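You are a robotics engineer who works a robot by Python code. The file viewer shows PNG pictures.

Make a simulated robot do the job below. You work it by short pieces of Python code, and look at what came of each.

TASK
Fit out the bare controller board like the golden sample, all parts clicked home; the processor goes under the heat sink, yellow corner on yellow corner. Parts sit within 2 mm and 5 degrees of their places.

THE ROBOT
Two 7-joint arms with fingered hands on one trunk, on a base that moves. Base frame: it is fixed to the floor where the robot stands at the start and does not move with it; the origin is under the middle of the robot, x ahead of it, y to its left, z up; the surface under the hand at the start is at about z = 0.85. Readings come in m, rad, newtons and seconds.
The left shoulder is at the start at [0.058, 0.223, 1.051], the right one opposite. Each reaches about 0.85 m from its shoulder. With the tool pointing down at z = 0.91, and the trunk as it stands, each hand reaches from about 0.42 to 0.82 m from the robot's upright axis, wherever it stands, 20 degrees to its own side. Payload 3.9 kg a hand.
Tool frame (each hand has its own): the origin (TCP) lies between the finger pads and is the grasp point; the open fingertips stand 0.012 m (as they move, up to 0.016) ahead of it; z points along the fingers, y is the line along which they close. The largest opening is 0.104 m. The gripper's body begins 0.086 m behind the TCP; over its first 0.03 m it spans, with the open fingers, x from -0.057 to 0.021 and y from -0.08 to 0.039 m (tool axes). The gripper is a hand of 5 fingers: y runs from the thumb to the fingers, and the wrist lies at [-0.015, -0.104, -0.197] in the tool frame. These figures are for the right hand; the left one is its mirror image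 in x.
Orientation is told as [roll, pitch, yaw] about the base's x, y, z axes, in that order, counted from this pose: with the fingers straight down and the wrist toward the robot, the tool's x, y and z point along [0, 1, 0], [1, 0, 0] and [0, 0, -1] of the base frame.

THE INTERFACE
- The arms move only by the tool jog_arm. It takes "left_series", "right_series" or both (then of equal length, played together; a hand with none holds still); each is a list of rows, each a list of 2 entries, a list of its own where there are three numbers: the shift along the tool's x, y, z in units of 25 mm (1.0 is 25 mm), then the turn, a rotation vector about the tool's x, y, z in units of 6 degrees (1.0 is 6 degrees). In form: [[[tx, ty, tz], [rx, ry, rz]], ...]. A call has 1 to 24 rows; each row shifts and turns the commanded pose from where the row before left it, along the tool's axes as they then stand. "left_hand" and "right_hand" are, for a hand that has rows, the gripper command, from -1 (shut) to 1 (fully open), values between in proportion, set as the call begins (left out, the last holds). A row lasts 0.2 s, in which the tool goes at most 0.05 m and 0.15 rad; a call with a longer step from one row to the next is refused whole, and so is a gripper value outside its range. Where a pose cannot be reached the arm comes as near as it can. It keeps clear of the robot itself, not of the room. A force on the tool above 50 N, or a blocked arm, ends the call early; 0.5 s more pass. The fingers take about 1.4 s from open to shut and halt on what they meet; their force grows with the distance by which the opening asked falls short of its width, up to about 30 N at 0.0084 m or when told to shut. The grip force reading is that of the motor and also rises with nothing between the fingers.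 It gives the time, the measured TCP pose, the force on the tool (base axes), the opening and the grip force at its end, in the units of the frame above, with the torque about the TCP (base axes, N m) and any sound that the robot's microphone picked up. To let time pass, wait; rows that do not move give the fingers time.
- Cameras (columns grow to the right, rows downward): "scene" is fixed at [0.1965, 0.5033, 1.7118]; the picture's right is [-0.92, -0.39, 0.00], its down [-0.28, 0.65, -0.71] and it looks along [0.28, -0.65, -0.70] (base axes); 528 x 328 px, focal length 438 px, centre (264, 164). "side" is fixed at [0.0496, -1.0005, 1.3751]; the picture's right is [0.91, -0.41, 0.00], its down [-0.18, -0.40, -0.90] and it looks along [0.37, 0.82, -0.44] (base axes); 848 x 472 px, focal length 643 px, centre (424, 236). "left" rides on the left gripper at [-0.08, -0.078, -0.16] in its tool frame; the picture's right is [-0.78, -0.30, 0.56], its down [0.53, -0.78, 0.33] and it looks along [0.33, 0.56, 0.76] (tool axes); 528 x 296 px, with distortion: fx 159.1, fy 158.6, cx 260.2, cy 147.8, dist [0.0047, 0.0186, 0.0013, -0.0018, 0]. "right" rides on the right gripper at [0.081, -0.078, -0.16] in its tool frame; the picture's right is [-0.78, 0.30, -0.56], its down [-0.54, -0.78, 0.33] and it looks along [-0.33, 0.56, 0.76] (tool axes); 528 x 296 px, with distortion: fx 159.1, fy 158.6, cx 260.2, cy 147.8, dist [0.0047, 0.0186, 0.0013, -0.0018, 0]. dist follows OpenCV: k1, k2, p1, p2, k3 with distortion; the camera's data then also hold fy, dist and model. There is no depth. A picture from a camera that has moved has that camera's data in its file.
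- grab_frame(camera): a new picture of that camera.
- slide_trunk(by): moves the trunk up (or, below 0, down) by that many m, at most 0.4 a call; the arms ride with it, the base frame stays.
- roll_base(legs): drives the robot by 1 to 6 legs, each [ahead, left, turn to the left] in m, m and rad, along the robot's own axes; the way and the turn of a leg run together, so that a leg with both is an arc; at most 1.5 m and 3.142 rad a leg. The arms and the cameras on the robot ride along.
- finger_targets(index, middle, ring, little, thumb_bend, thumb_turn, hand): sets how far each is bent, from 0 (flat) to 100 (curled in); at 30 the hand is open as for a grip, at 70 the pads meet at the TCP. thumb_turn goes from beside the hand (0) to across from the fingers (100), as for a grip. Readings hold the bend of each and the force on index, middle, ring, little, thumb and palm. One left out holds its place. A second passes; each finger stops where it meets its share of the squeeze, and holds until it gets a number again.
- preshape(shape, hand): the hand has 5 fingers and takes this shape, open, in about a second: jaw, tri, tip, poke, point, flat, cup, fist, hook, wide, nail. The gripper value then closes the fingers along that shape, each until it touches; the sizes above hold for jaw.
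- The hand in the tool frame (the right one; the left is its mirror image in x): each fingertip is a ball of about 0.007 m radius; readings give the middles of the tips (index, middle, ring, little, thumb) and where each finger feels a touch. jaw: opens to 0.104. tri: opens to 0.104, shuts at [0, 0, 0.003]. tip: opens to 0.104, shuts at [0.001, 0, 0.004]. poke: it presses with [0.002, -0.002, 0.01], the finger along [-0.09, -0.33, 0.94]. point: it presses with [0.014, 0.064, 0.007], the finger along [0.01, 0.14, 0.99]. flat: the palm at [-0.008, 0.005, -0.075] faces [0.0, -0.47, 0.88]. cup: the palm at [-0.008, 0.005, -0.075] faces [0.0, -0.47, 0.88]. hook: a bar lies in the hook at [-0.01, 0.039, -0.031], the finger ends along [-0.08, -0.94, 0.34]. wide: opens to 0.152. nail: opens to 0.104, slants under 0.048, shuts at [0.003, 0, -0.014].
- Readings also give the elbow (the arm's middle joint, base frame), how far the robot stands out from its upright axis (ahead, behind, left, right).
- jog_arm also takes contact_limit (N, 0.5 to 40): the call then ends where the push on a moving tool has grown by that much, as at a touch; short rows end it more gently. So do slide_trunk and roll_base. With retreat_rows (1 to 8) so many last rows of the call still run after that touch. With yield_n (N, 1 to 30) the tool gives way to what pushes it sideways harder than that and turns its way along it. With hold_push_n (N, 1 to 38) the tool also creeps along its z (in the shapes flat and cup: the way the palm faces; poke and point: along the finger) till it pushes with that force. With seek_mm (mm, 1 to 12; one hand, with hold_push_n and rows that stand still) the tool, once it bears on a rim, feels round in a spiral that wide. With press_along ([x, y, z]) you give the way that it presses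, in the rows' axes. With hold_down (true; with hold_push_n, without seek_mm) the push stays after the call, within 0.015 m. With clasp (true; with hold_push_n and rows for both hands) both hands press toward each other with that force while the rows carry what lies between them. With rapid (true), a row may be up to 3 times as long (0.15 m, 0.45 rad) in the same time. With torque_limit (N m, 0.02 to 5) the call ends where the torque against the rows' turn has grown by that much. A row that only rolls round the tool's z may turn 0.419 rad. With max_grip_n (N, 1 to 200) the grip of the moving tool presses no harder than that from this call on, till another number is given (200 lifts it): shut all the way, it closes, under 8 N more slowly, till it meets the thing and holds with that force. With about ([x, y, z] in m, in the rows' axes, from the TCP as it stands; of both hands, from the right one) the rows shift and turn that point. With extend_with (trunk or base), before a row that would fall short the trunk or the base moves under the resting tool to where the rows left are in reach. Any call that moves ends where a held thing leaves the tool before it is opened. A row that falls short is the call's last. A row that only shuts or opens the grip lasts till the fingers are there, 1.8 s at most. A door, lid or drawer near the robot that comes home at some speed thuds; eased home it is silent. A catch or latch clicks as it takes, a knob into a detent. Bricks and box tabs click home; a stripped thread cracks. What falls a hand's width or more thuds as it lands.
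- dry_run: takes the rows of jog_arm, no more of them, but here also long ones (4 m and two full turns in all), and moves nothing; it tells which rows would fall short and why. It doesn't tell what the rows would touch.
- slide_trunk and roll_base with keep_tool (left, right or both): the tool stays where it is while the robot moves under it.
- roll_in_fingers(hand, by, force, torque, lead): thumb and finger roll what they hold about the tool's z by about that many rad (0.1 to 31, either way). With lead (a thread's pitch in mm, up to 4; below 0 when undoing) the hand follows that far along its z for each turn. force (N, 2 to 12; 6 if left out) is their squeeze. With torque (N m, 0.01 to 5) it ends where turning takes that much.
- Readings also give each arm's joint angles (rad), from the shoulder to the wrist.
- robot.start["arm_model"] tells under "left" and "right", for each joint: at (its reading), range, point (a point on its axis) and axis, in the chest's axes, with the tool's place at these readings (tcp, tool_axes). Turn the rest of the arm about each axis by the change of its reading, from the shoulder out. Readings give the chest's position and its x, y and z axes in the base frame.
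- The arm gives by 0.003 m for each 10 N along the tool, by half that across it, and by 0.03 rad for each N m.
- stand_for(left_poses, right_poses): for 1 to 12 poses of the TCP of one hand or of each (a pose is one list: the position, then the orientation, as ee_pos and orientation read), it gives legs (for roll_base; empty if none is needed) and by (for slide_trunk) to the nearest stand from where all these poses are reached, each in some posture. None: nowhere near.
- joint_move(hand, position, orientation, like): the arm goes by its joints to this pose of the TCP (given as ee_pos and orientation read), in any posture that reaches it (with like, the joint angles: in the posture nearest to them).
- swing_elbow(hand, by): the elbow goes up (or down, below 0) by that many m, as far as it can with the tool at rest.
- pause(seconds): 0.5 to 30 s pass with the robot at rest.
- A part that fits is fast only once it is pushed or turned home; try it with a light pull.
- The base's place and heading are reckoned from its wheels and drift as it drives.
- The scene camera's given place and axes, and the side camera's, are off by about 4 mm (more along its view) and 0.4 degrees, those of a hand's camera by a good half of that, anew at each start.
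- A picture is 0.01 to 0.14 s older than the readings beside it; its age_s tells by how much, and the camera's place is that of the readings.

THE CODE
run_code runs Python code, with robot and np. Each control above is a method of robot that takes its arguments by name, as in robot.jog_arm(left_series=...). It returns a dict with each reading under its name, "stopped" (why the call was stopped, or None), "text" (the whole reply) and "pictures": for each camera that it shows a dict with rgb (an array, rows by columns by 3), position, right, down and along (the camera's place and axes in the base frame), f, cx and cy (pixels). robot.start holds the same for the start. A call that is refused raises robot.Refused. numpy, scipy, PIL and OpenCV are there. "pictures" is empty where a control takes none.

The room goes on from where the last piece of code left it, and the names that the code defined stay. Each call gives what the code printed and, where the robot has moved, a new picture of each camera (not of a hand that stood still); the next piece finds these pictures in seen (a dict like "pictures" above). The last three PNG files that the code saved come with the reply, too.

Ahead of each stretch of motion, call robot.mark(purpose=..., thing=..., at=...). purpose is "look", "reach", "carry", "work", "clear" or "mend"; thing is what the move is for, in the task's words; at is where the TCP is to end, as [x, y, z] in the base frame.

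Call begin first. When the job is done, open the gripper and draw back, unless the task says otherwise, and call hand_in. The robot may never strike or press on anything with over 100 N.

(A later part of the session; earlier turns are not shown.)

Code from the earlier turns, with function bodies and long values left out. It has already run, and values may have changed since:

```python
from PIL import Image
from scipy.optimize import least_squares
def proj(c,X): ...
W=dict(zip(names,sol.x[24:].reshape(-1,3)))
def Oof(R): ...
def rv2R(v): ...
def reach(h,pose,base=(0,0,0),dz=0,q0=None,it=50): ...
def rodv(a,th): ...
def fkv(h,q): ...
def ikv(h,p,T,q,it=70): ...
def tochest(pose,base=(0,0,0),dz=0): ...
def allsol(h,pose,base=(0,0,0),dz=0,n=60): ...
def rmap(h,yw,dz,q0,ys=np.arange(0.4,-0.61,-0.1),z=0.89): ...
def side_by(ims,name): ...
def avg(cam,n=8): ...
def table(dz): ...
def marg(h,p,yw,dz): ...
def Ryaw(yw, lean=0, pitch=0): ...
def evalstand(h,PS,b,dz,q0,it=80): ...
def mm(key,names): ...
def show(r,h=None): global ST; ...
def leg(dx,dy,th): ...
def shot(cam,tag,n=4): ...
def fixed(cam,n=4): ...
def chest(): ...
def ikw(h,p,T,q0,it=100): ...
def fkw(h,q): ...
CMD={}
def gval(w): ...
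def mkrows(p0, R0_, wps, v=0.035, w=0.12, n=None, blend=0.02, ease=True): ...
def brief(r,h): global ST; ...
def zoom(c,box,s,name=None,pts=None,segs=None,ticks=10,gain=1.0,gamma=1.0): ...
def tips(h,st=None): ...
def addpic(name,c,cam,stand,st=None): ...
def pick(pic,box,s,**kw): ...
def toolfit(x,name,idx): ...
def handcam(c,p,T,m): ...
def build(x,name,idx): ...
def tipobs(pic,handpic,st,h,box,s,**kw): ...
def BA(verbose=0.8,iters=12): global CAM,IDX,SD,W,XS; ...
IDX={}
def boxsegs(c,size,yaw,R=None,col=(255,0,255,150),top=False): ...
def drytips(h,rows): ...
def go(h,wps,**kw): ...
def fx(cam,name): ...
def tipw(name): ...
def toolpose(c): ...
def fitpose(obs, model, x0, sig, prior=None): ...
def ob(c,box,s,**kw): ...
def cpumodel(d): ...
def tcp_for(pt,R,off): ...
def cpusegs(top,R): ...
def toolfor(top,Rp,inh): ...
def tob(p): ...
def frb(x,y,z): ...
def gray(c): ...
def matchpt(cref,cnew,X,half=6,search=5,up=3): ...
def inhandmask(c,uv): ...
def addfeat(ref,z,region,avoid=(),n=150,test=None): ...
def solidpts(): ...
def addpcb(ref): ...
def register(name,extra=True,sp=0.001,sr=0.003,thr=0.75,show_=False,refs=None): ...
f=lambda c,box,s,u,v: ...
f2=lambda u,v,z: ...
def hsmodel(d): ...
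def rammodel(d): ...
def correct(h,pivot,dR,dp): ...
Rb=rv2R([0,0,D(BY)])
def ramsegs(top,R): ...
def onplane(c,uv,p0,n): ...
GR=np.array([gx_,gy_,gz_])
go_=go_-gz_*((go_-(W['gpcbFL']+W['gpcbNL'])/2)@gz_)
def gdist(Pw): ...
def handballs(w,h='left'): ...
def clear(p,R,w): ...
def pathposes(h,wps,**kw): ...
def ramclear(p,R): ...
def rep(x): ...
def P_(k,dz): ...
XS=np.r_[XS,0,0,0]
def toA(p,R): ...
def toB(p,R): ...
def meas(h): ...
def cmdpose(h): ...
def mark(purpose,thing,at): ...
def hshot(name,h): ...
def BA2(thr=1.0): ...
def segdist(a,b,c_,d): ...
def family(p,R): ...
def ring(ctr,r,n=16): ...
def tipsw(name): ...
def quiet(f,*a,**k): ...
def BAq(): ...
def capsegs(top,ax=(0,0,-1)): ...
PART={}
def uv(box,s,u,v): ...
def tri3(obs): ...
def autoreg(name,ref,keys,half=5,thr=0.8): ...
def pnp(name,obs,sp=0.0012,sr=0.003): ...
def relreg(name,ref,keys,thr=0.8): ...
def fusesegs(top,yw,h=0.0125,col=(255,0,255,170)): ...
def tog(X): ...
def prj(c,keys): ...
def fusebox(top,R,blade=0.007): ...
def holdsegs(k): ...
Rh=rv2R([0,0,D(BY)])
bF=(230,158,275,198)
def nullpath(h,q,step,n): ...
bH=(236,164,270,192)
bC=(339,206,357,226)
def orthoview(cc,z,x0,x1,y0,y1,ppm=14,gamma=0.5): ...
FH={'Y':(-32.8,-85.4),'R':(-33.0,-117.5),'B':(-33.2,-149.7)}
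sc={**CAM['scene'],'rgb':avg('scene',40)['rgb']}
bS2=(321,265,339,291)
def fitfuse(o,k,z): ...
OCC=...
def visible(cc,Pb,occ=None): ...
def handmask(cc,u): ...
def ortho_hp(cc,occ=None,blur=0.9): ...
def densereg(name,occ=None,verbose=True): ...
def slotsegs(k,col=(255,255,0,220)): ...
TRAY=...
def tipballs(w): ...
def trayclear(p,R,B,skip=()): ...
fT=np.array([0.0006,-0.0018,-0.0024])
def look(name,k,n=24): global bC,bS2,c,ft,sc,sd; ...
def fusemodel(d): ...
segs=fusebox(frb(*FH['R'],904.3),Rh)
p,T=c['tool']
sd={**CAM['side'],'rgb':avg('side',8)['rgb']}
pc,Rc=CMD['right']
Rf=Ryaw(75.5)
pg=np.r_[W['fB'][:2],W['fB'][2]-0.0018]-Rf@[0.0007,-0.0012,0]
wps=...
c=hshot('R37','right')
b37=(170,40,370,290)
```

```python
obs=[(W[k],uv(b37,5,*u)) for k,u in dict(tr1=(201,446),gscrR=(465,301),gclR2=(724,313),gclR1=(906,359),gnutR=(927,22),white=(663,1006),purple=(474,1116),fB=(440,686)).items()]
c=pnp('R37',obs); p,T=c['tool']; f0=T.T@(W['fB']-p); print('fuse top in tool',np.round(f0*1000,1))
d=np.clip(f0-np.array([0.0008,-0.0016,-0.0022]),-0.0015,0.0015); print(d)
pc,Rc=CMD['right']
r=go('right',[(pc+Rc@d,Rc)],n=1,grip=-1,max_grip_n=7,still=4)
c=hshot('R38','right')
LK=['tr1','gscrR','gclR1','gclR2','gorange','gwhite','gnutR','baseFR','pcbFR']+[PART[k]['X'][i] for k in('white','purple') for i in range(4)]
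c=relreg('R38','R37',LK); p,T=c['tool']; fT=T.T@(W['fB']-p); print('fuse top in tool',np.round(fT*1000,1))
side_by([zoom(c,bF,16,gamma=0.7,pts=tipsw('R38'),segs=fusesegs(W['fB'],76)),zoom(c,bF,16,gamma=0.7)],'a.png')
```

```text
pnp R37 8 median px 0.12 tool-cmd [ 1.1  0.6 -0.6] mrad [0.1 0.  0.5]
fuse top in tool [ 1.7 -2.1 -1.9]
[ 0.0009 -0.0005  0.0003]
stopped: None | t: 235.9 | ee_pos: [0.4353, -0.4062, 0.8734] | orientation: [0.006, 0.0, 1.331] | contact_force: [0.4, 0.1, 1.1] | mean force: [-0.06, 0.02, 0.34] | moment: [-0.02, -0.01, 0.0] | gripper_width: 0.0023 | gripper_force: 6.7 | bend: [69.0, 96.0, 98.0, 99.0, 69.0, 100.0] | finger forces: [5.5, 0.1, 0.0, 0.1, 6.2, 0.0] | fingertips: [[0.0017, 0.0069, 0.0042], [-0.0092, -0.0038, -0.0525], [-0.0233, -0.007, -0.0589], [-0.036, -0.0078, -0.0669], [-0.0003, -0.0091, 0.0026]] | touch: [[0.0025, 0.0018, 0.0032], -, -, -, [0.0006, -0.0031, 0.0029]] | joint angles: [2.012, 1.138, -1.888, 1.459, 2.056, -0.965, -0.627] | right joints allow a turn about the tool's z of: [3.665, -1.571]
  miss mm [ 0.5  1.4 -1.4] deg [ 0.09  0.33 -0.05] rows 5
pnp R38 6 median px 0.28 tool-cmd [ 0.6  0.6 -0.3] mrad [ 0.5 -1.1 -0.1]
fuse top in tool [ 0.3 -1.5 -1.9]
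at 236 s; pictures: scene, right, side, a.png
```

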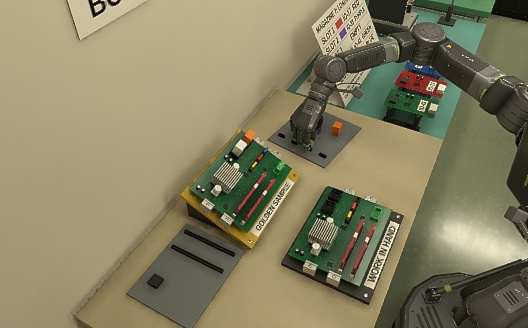

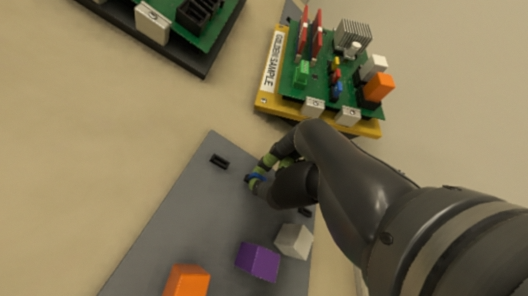

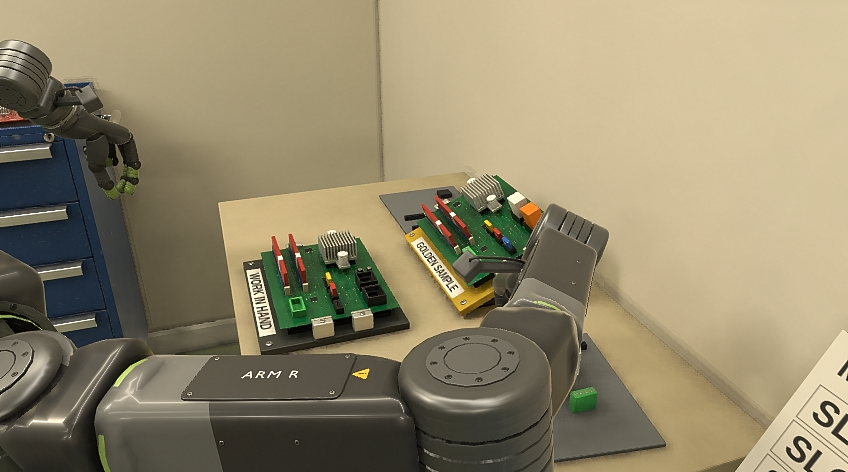

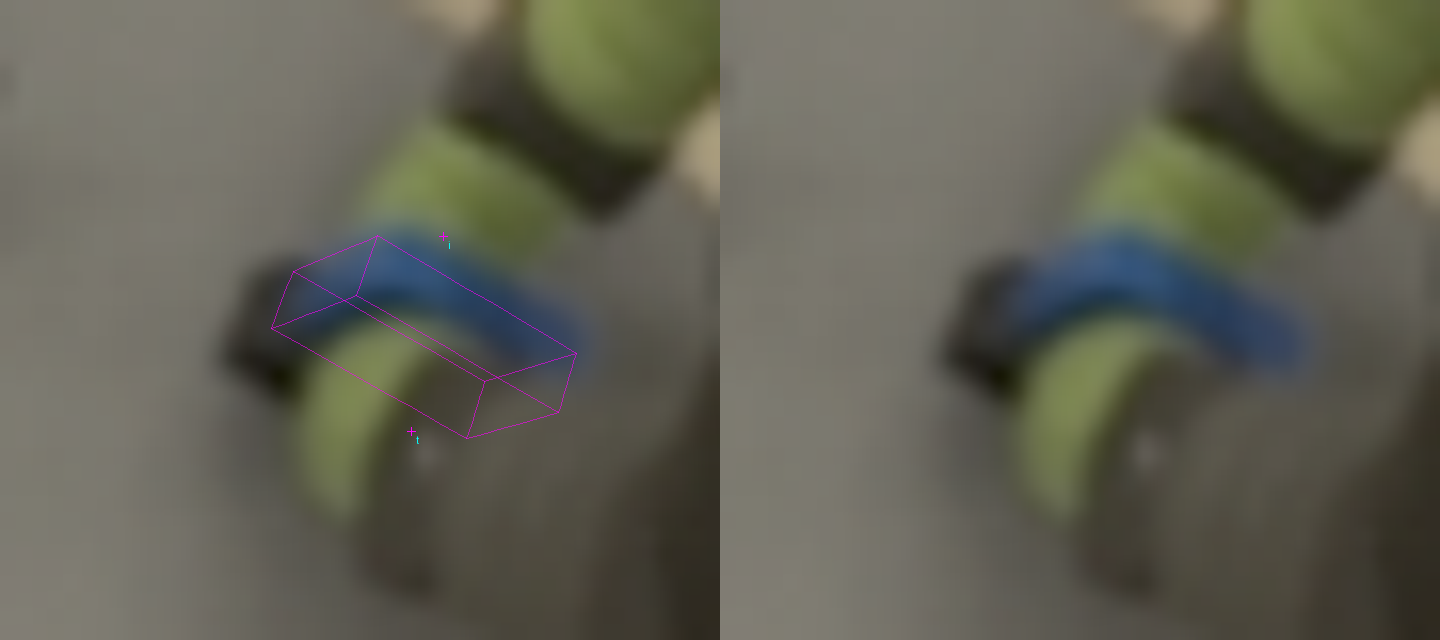

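```python
pc,Rc=CMD['right']; Rd=rv2R(Rb@np.radians([2,0,0]))@Ryaw(-7.5,-4.5); fT=np.array([0.0002,-0.001,-0.0023])
pH=frb(*FH['B'],914)-Rd@fT-Rb@[0.0008,0.0003,0]
mark('carry','blue fuse',pH)
r=go('right',[(pc+[0,0,0.012],Rc)],v=0.004,contact_limit=6,grip=-1,max_grip_n=15)
if not r['stopped']:
    wps=[(pc+[0,0,0.04],Rc),(pc+[-0.02,0.018,0.062],Ryaw(68)),(np.array([0.335,-0.33,0.948]),Ryaw(33)),(pH+[0.012,-0.012,0.03],Ryaw(-3,-4)),(pH+[0,0,0.018],Rd),(pH,Rd)]
    r=go('right',wps,v=0.035,w=0.13,blend=0.012,still=1)
print(ST['right_elbow']); del TRAY['fB']
OCC.append(((-36,-30),(-128,-107),905))
look('R39','B')
```

```text
stopped: None | t: 237.4 | ee_pos: [0.4353, -0.4066, 0.8872] | orientation: [0.004, 0.0, 1.331] | contact_force: [0.4, -0.1, 0.4] | moment: [0.03, 0.0, 0.01] | gripper_width: 0.0004 | gripper_force: 14.8 | bend: [70.0, 100.0, 100.0, 100.0, 70.0, 100.0] | finger forces: [13.8, 0.0, 0.1, 0.0, 13.8, 0.0] | fingertips: [[0.0004, 0.0062, 0.004], [-0.0098, -0.0018, -0.059], [-0.0246, -0.0043, -0.0653], [-0.0376, -0.0046, -0.0693], [-0.0004, -0.0082, 0.0031]] | touch: [[0.0008, 0.0021, 0.0028], -, -, -, [-0.0001, -0.0032, 0.0026]] | joint angles: [2.077, 1.134, -1.934, 1.459, 2.079, -0.981, -0.623] | right joints allow a turn about the tool's z of: [3.665, -1.396]
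  miss mm [0.5 1.  0.4] deg [ 0.06  0.22 -0.05] rows 6
stopped: None | t: 241.5 | ee_pos: [0.2521, -0.2444, 0.9123] | orientation: [0.033, -0.076, -0.122] | contact_force: [0.4, 0.5, -0.5] | moment: [0.02, -0.01, -0.01] | gripper_width: 0.0005 | gripper_force: 15.5 | bend: [69.0, 100.0, 100.0, 100.0, 70.0, 100.0] | finger forces: [14.6, 0.1, 0.0, 0.0, 14.6, 0.1] | fingertips: [[0.0015, 0.007, 0.0034], [-0.0098, -0.0018, -0.059], [-0.0262, -0.0039, -0.0656], [-0.0376, -0.0046, -0.0693], [-0.0004, -0.0082, 0.0031]] | touch: [[0.0008, 0.003, 0.0046], -, -, -, [-0.0001, -0.0032, 0.0025]] | joint angles: [2.325, 0.436, -2.042, 2.056, 1.339, -1.545, 2.211] | right joints allow a turn about the tool's z of: [1.571, -4.712]
  miss mm [0.5 0.3 0.5] deg [-0.1   0.09 -0.15] rows 16
[0.2134, -0.5227, 1.2097]
pnp R39 47 median px 0.32 tool-cmd [0.9 0.9 2.7] mrad [ 0.5 29.8 -2.3]
fuse top by hand pose [ -33.1 -149.   916.7]
at 241 s; pictures: scene, right, side, a.png, b.png, c.png
```

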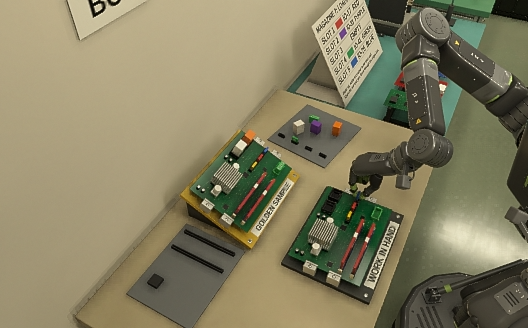

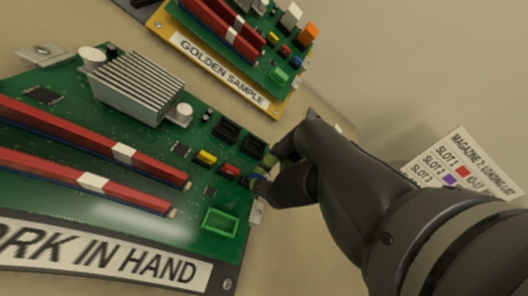

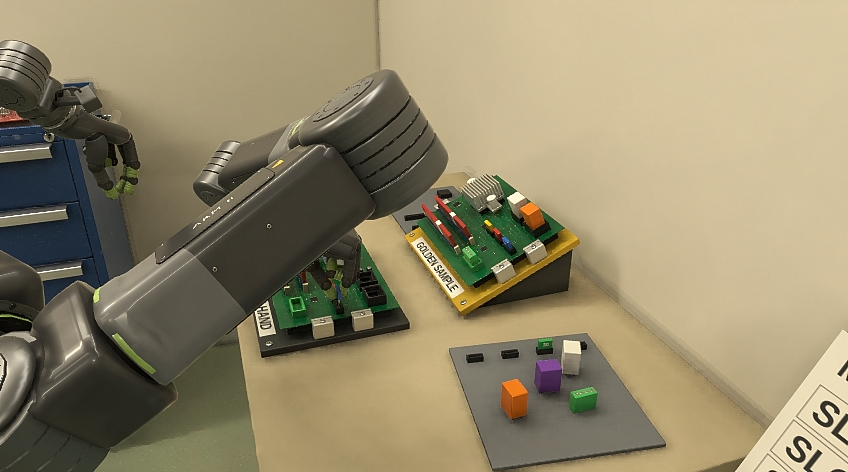

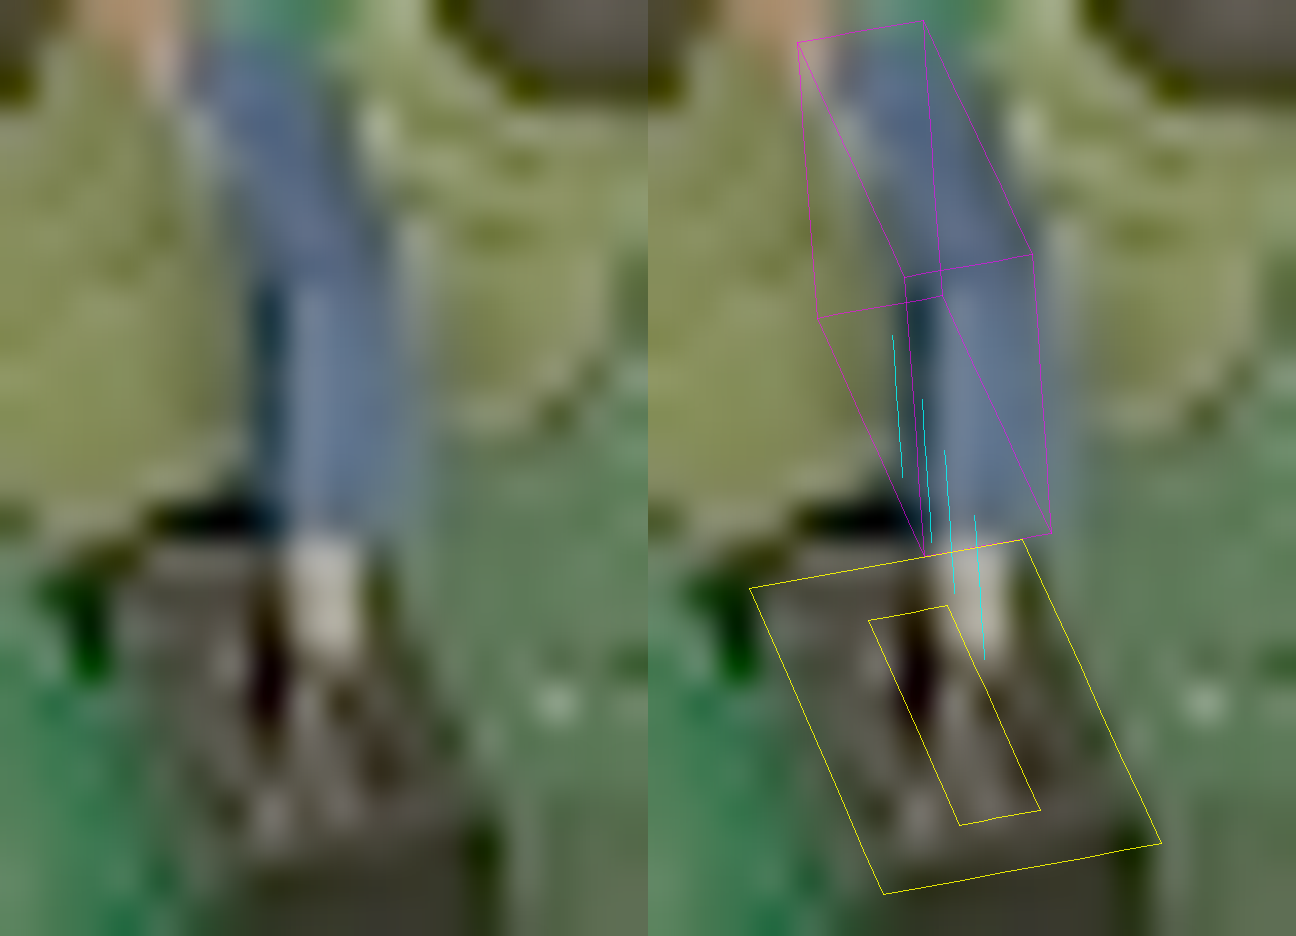

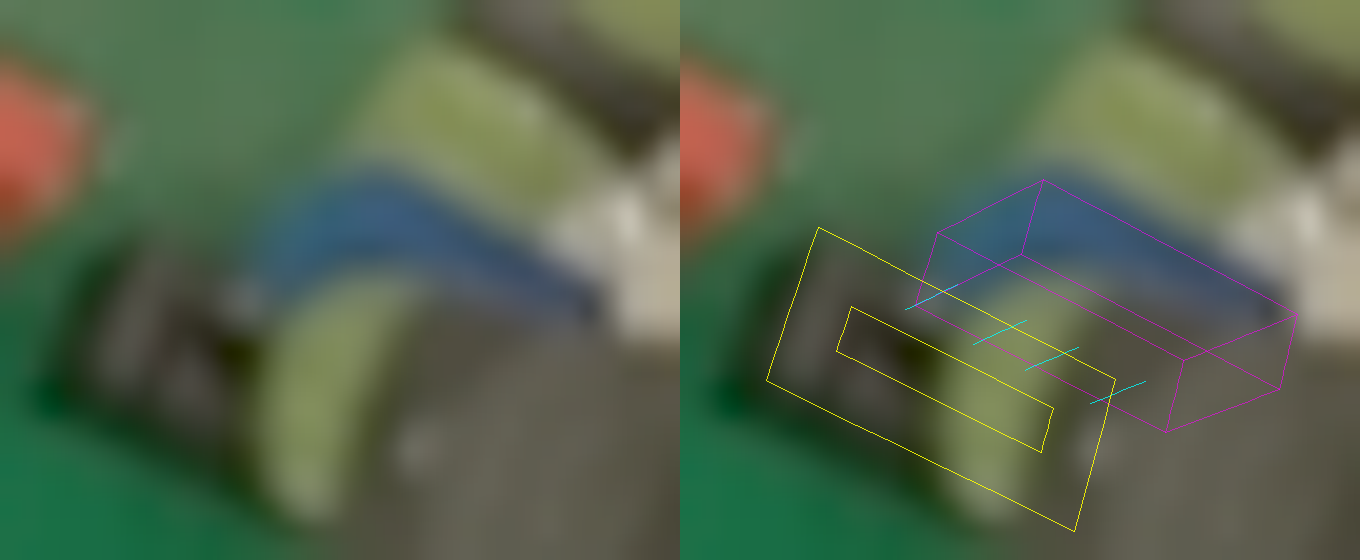

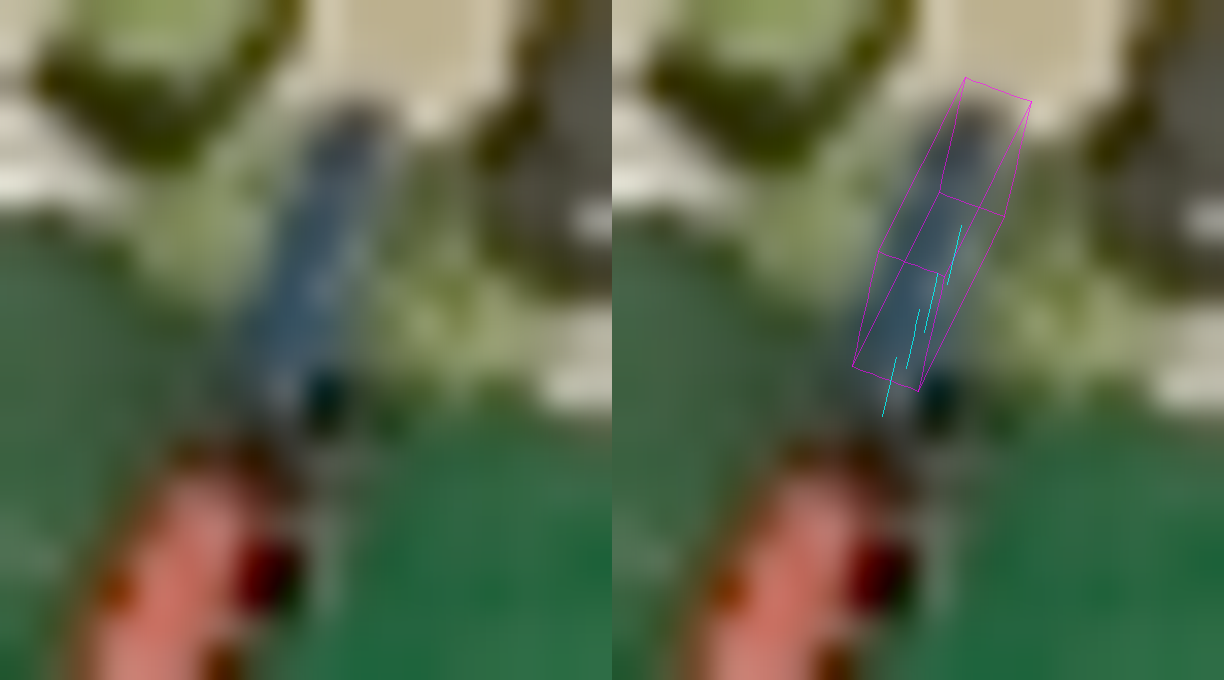

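```python
def pnp(name,obs,sp=0.0012,sr=0.003):
    c=CAM[name]; h=c['cam']; m=XS[IDX[h]:IDX[h]+6]; p0,T0=toolfit(XS,name,{k:v for k,v in IDX.items() if k!=name})
    X=np.array([o[0] for o in obs]); u=np.array([o[1] for o in obs]); sg=0.3*max(1,np.sqrt(len(obs)/12))
    def f(x):
        e=(proj(handcam(c,p0+x[:3],rv2R(x[3:])@T0,m),X)-u).ravel(); e=np.sign(e)*0.4*np.sqrt(np.log1p((e/0.4)**2))
        return np.r_[e/sg,x[:3]/sp,x[3:]/sr]
    s=least_squares(f,np.zeros(6),x_scale=0.001); c=handcam(c,p0+s.x[:3],rv2R(s.x[3:])@T0,m); CAM[name]=c
    print('pnp',name,len(obs),'median px',round(float(np.median(np.linalg.norm(proj(c,X)-u,axis=1))),2),'tool-cmd',np.round((c['tool'][0]-CMD[h][0])*1000,1),'mrad',np.round(s.x[3:]*1000,1)); return c
CAM['R39']=build(XS,'R39',IDX); c={**densereg('R39'),'rgb':c['rgb']}
o=ob(sd,bS2,36,tF=(240,45),tN=(338,272),bN=(348,540),blN=(335,672))+ob(c,bH,20,tFp=(385,157),bFp=(272,212),bFm=(248,292),tNp=(603,297))+ob(sc,bC,34,bF=(278,378),blF=(284,408),tN=(362,100))
ft,Rf_=fitfuse(o,'B',915)
segs=fusebox(ft,Rf_,0.0065)+slotsegs('B')+fusebox(frb(*FH['R'],904.3),Rh,0)
side_by([zoom(sd,(bS2[0]-4,bS2[1]-6,bS2[2],bS2[3]),22,gamma=0.55,segs=segs),zoom(c,(218,158,270,192),14,gamma=0.55,segs=segs)],'a.png')
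```

```text
pnp R39 46 median px 0.34 tool-cmd [0.5 0.8 1.6] mrad [0.7 1.1 0.2]
res [[-0.1, -0.3], [0.1, 0.2], [-0.1, 0.4], [0.0, -0.1], [-0.3, -0.1], [-0.2, 0.4], [-0.1, -0.1], [1.1, -0.1], [-0.3, -0.0], [-0.4, -0.2], [0.4, -0.2]]
sd [ 0.2  0.3  0.3 33.1 22.3 20.4  0.4  0.2  0.2]
top [ -32.4 -149.9  916.3] rot [ 1.5  2.3 -0.6] tips [ -33.1 -142.3  897.5] [ -33.2 -156.7  897.2] mid [0.1 0.2 6.3]
at 241 s; pictures: a.png
```

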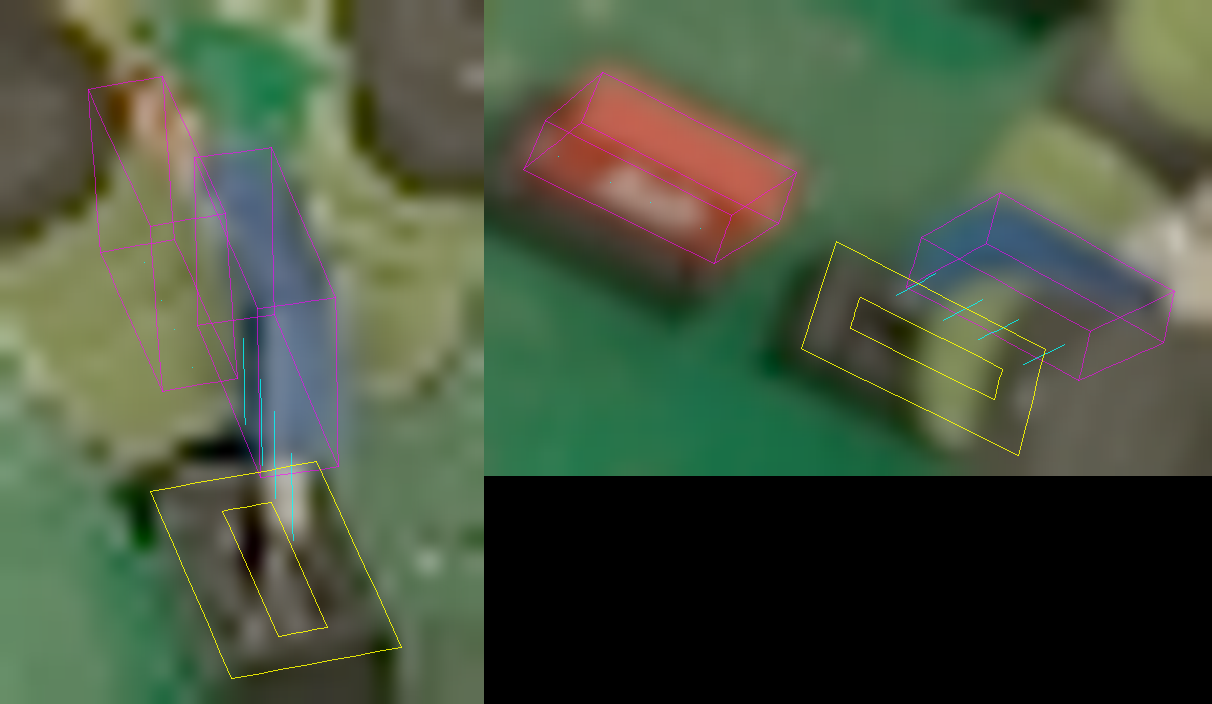

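```python
tip=ft+Rf_@[0,0,-0.019]
pc,Rc=correct('right',tip,rv2R(Rb@np.radians([0,-1.0,0])),Rb@[0,0,-0.002])
mark('work','blue fuse',pc-[0,0,0.010])
r=go('right',[(pc,Rc),(pc-[0,0,0.016],Rc)],v=0.002,w=0.02,blend=0.0003,contact_limit=9)
c=hshot('R40','right'); c=densereg('R40'); p,T=c['tool']; print('fuse top by hand',tob(p+T@fT))
sd={**CAM['side'],'rgb':avg('side',12)['rgb']}
segs=fusebox(frb(*FH['B'],904.3),Rh)
side_by([zoom(sd,bS2,28,gamma=0.6,segs=segs),zoom(c,bH,20,gamma=0.55,segs=segs)],'b.png')
```

```text
stopped: stopped in row 10 (right hand): the force on the tool changed by as much as was asked; the commanded pose now lies on the row's line, as far along as the tool got | t: 244.0 | ee_pos: [0.252, -0.2433, 0.9033] | orientation: [0.035, -0.094, -0.121] | contact_force: [-1.0, -0.4, 2.0] | moment: [0.04, 0.04, 0.04] | gripper_width: 0.0007 | gripper_force: 14.7 | bend: [69.0, 100.0, 100.0, 100.0, 70.0, 100.0] | finger forces: [14.3, 0.0, 0.1, 0.1, 15.7, 0.1] | fingertips: [[0.0015, 0.007, 0.0034], [-0.0098, -0.0018, -0.059], [-0.0262, -0.0039, -0.0656], [-0.0376, -0.0046, -0.0693], [-0.0004, -0.0082, 0.0031]] | touch: [[0.0012, 0.0034, 0.0033], -, -, -, [0.0005, -0.0032, 0.0025]] | joint angles: [2.304, 0.424, -2.054, 2.066, 1.302, -1.552, 2.243] | right joints allow a turn about the tool's z of: [1.571, -4.712] | stopped in row 10 (right hand): the force on the tool changed by as much as was asked; the commanded pose now lies on the row's line, as far along as the tool got
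  miss mm [0.7 1.4 9.5] deg [-0.03  0.04 -0.09] rows 12
  cmd now [ 0.2543 -0.2474  0.9029] [ 2.05 -5.38 -7.71]
pnp R40 39 median px 0.31 tool-cmd [0.4 1.1 0.8] mrad [0.5 1.4 1.4]
fuse top by hand [ -34.  -149.1  905.9]
at 244 s; pictures: scene, right, side, b.png
```

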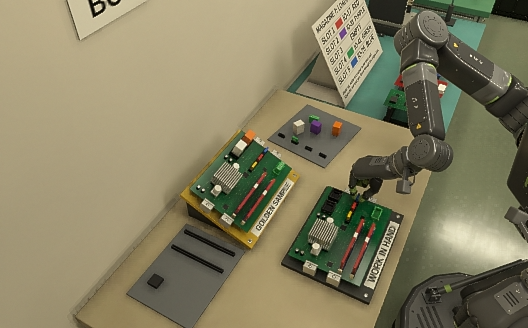

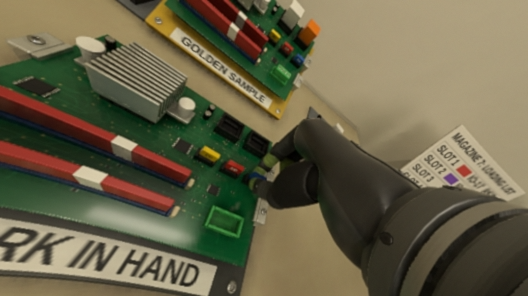

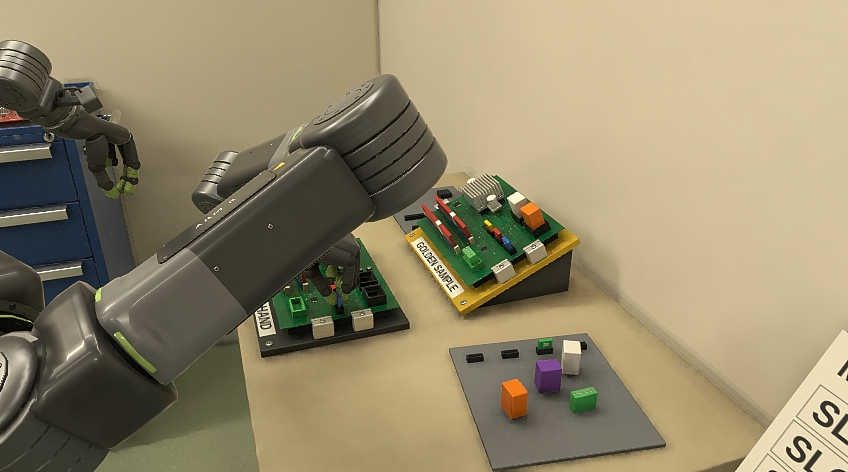

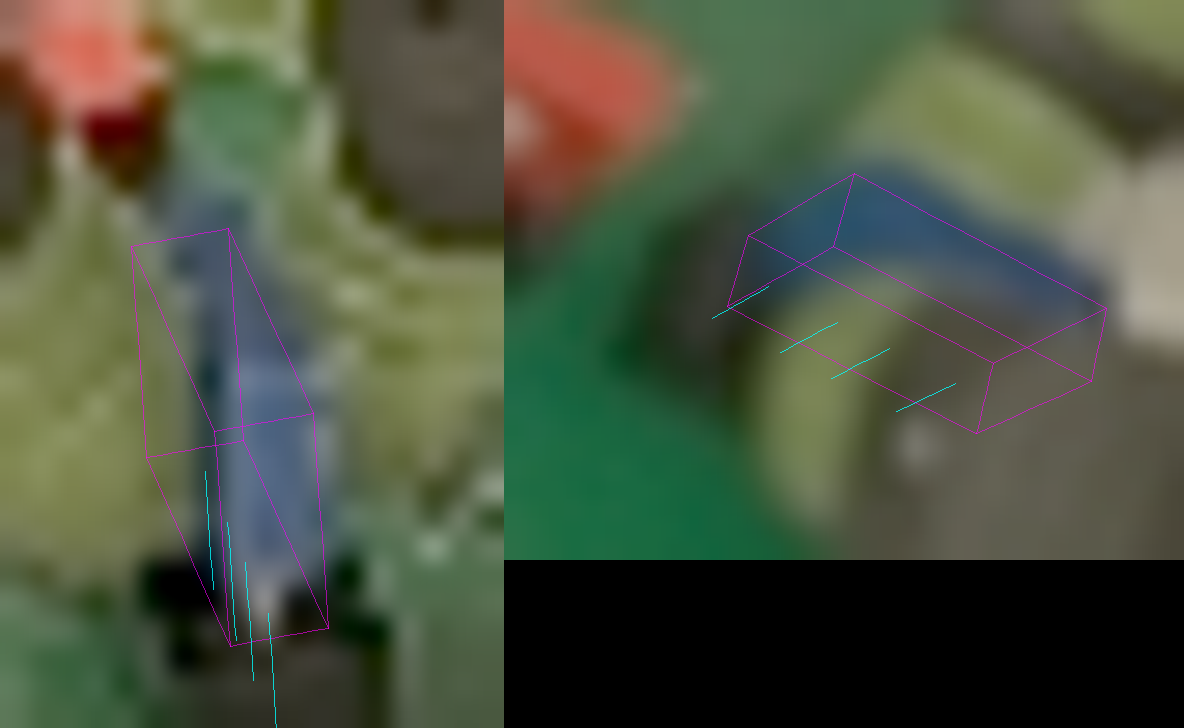

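```python
pc,Rc=CMD['right']
r=go('right',[(pc-[0,0,0.011],Rc)],v=0.002,contact_limit=11)
c=hshot('R41','right'); c=densereg('R41'); p,T=c['tool']; print('fuse top by hand',tob(p+T@fT))
sd={**CAM['side'],'rgb':avg('side',12)['rgb']}
side_by([zoom(sd,bS2,28,gamma=0.6,segs=segs),zoom(c,bH,20,gamma=0.55,segs=segs)],'b.png')
```

```text
stopped: stopped in row 8 (right hand): the force on the tool changed by as much as was asked; the commanded pose now lies on the row's line, as far along as the tool got | t: 246.3 | ee_pos: [0.2511, -0.244, 0.9003] | orientation: [0.035, -0.095, -0.121] | contact_force: [0.5, -0.5, 2.7] | moment: [0.01, -0.02, 0.04] | gripper_width: 0.0008 | gripper_force: 14.9 | bend: [69.0, 100.0, 100.0, 100.0, 69.0, 100.0] | finger forces: [15.4, 0.0, 0.0, 0.1, 16.5, 0.0] | fingertips: [[0.0015, 0.007, 0.0034], [-0.0098, -0.0018, -0.059], [-0.0262, -0.0039, -0.0656], [-0.0376, -0.0046, -0.0693], [0.0005, -0.0066, 0.0019]] | touch: [[0.0009, 0.0027, 0.0041], -, -, -, [0.0013, -0.0036, 0.0043]] | joint angles: [2.295, 0.424, -2.054, 2.072, 1.292, -1.555, 2.253] | right joints allow a turn about the tool's z of: [1.396, -4.712] | heard: snap | stopped in row 8 (right hand): the force on the tool changed by as much as was asked; the commanded pose now lies on the row's line, as far along as the tool got
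  miss mm [-0.2  0.9  8.4] deg [-0.05 -0.05 -0.04] rows 8
  cmd now [ 0.2535 -0.2475  0.8983] [ 2.04 -5.38 -7.72]
pnp R41 36 median px 0.34 tool-cmd [0.9 1.3 2.1] mrad [0.8 1.2 1.5]
fuse top by hand [ -34.3 -149.1  902.6]
at 246 s; pictures: scene, right, side, b.png
```

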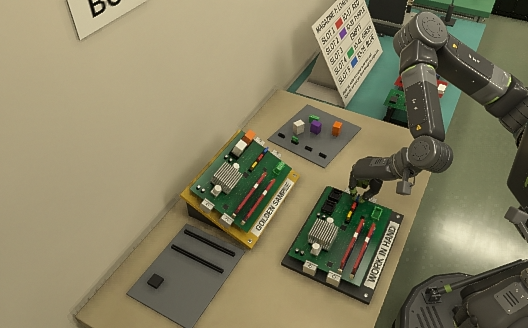

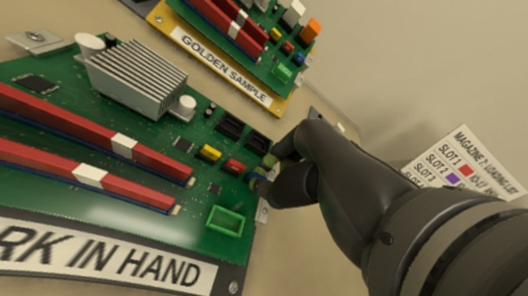

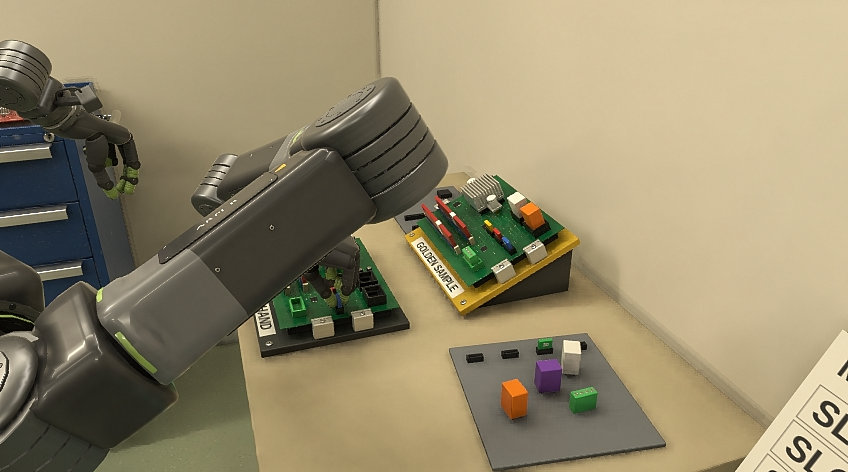

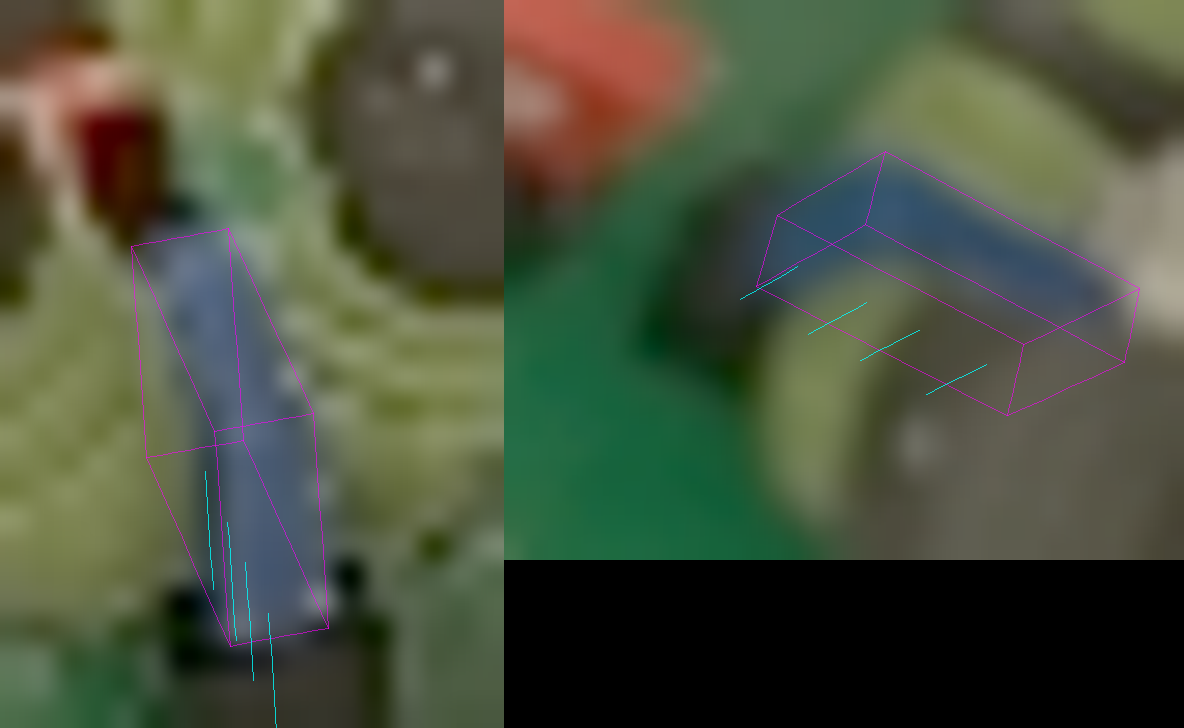

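```python
pc,Rc=CMD['right']
mark('work','blue fuse (light pull)',pc+[0,0,0.002])
r=go('right',[(pc+[0,0,0.0045],Rc)],n=3,still=2)
def around(cc,X,half,s,**k):
    u=np.round(proj(cc,X)).astype(int); return zoom(cc,(u[0]-half,u[1]-half,u[0]+half,u[1]+half),s,**k)
gp=go_+np.array([-86.5,-132.1,18])@GR/1000
side_by([around(CAM['R4'],gp,32,7),around(CAM['R34'],gp,16,14),around(CAM['L26'],gp,16,14)],'a.png')
o=Image.new('RGB',(1300,1000))
o.paste(orthoview(CAM['L16'],897,2,42,-162,-72,12),(0,0)); o.paste(orthoview(CAM['L26'],897,2,42,-162,-72,12),(0,490)); o.save('b.png')
side_by([orthoview(CAM[k],893.5,-102,-73,-155,-107,12,0.8).rotate(90,expand=True) for k in('L16','L26','R34','R39')],'c.png')
```

```text
stopped: None | t: 247.4 | ee_pos: [0.2513, -0.2441, 0.9009] | orientation: [0.033, -0.094, -0.121] | contact_force: [-0.1, 1.1, -5.8] | mean force: [0.3, 1.16, -4.47] | moment: [0.03, -0.02, 0.02] | gripper_width: 0.0007 | gripper_force: 14.7 | bend: [69.0, 100.0, 100.0, 100.0, 70.0, 100.0] | finger forces: [14.2, 0.1, 0.0, 0.0, 14.1, 0.0] | fingertips: [[0.0015, 0.007, 0.0034], [-0.0098, -0.0018, -0.059], [-0.0262, -0.0039, -0.0656], [-0.0376, -0.0046, -0.0693], [0.0006, -0.0075, 0.0035]] | touch: [[0.0006, 0.0032, 0.0038], -, -, -, [0.0015, -0.003, 0.0038]] | joint angles: [2.299, 0.426, -2.051, 2.073, 1.297, -1.557, 2.25] | right joints allow a turn about the tool's z of: [1.396, -4.712]
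  miss mm [ 0.8  0.9 -1.9] deg [-0.15  0.01 -0.04] rows 5
at 247 s; pictures: scene, side, a.png, b.png, c.png
```

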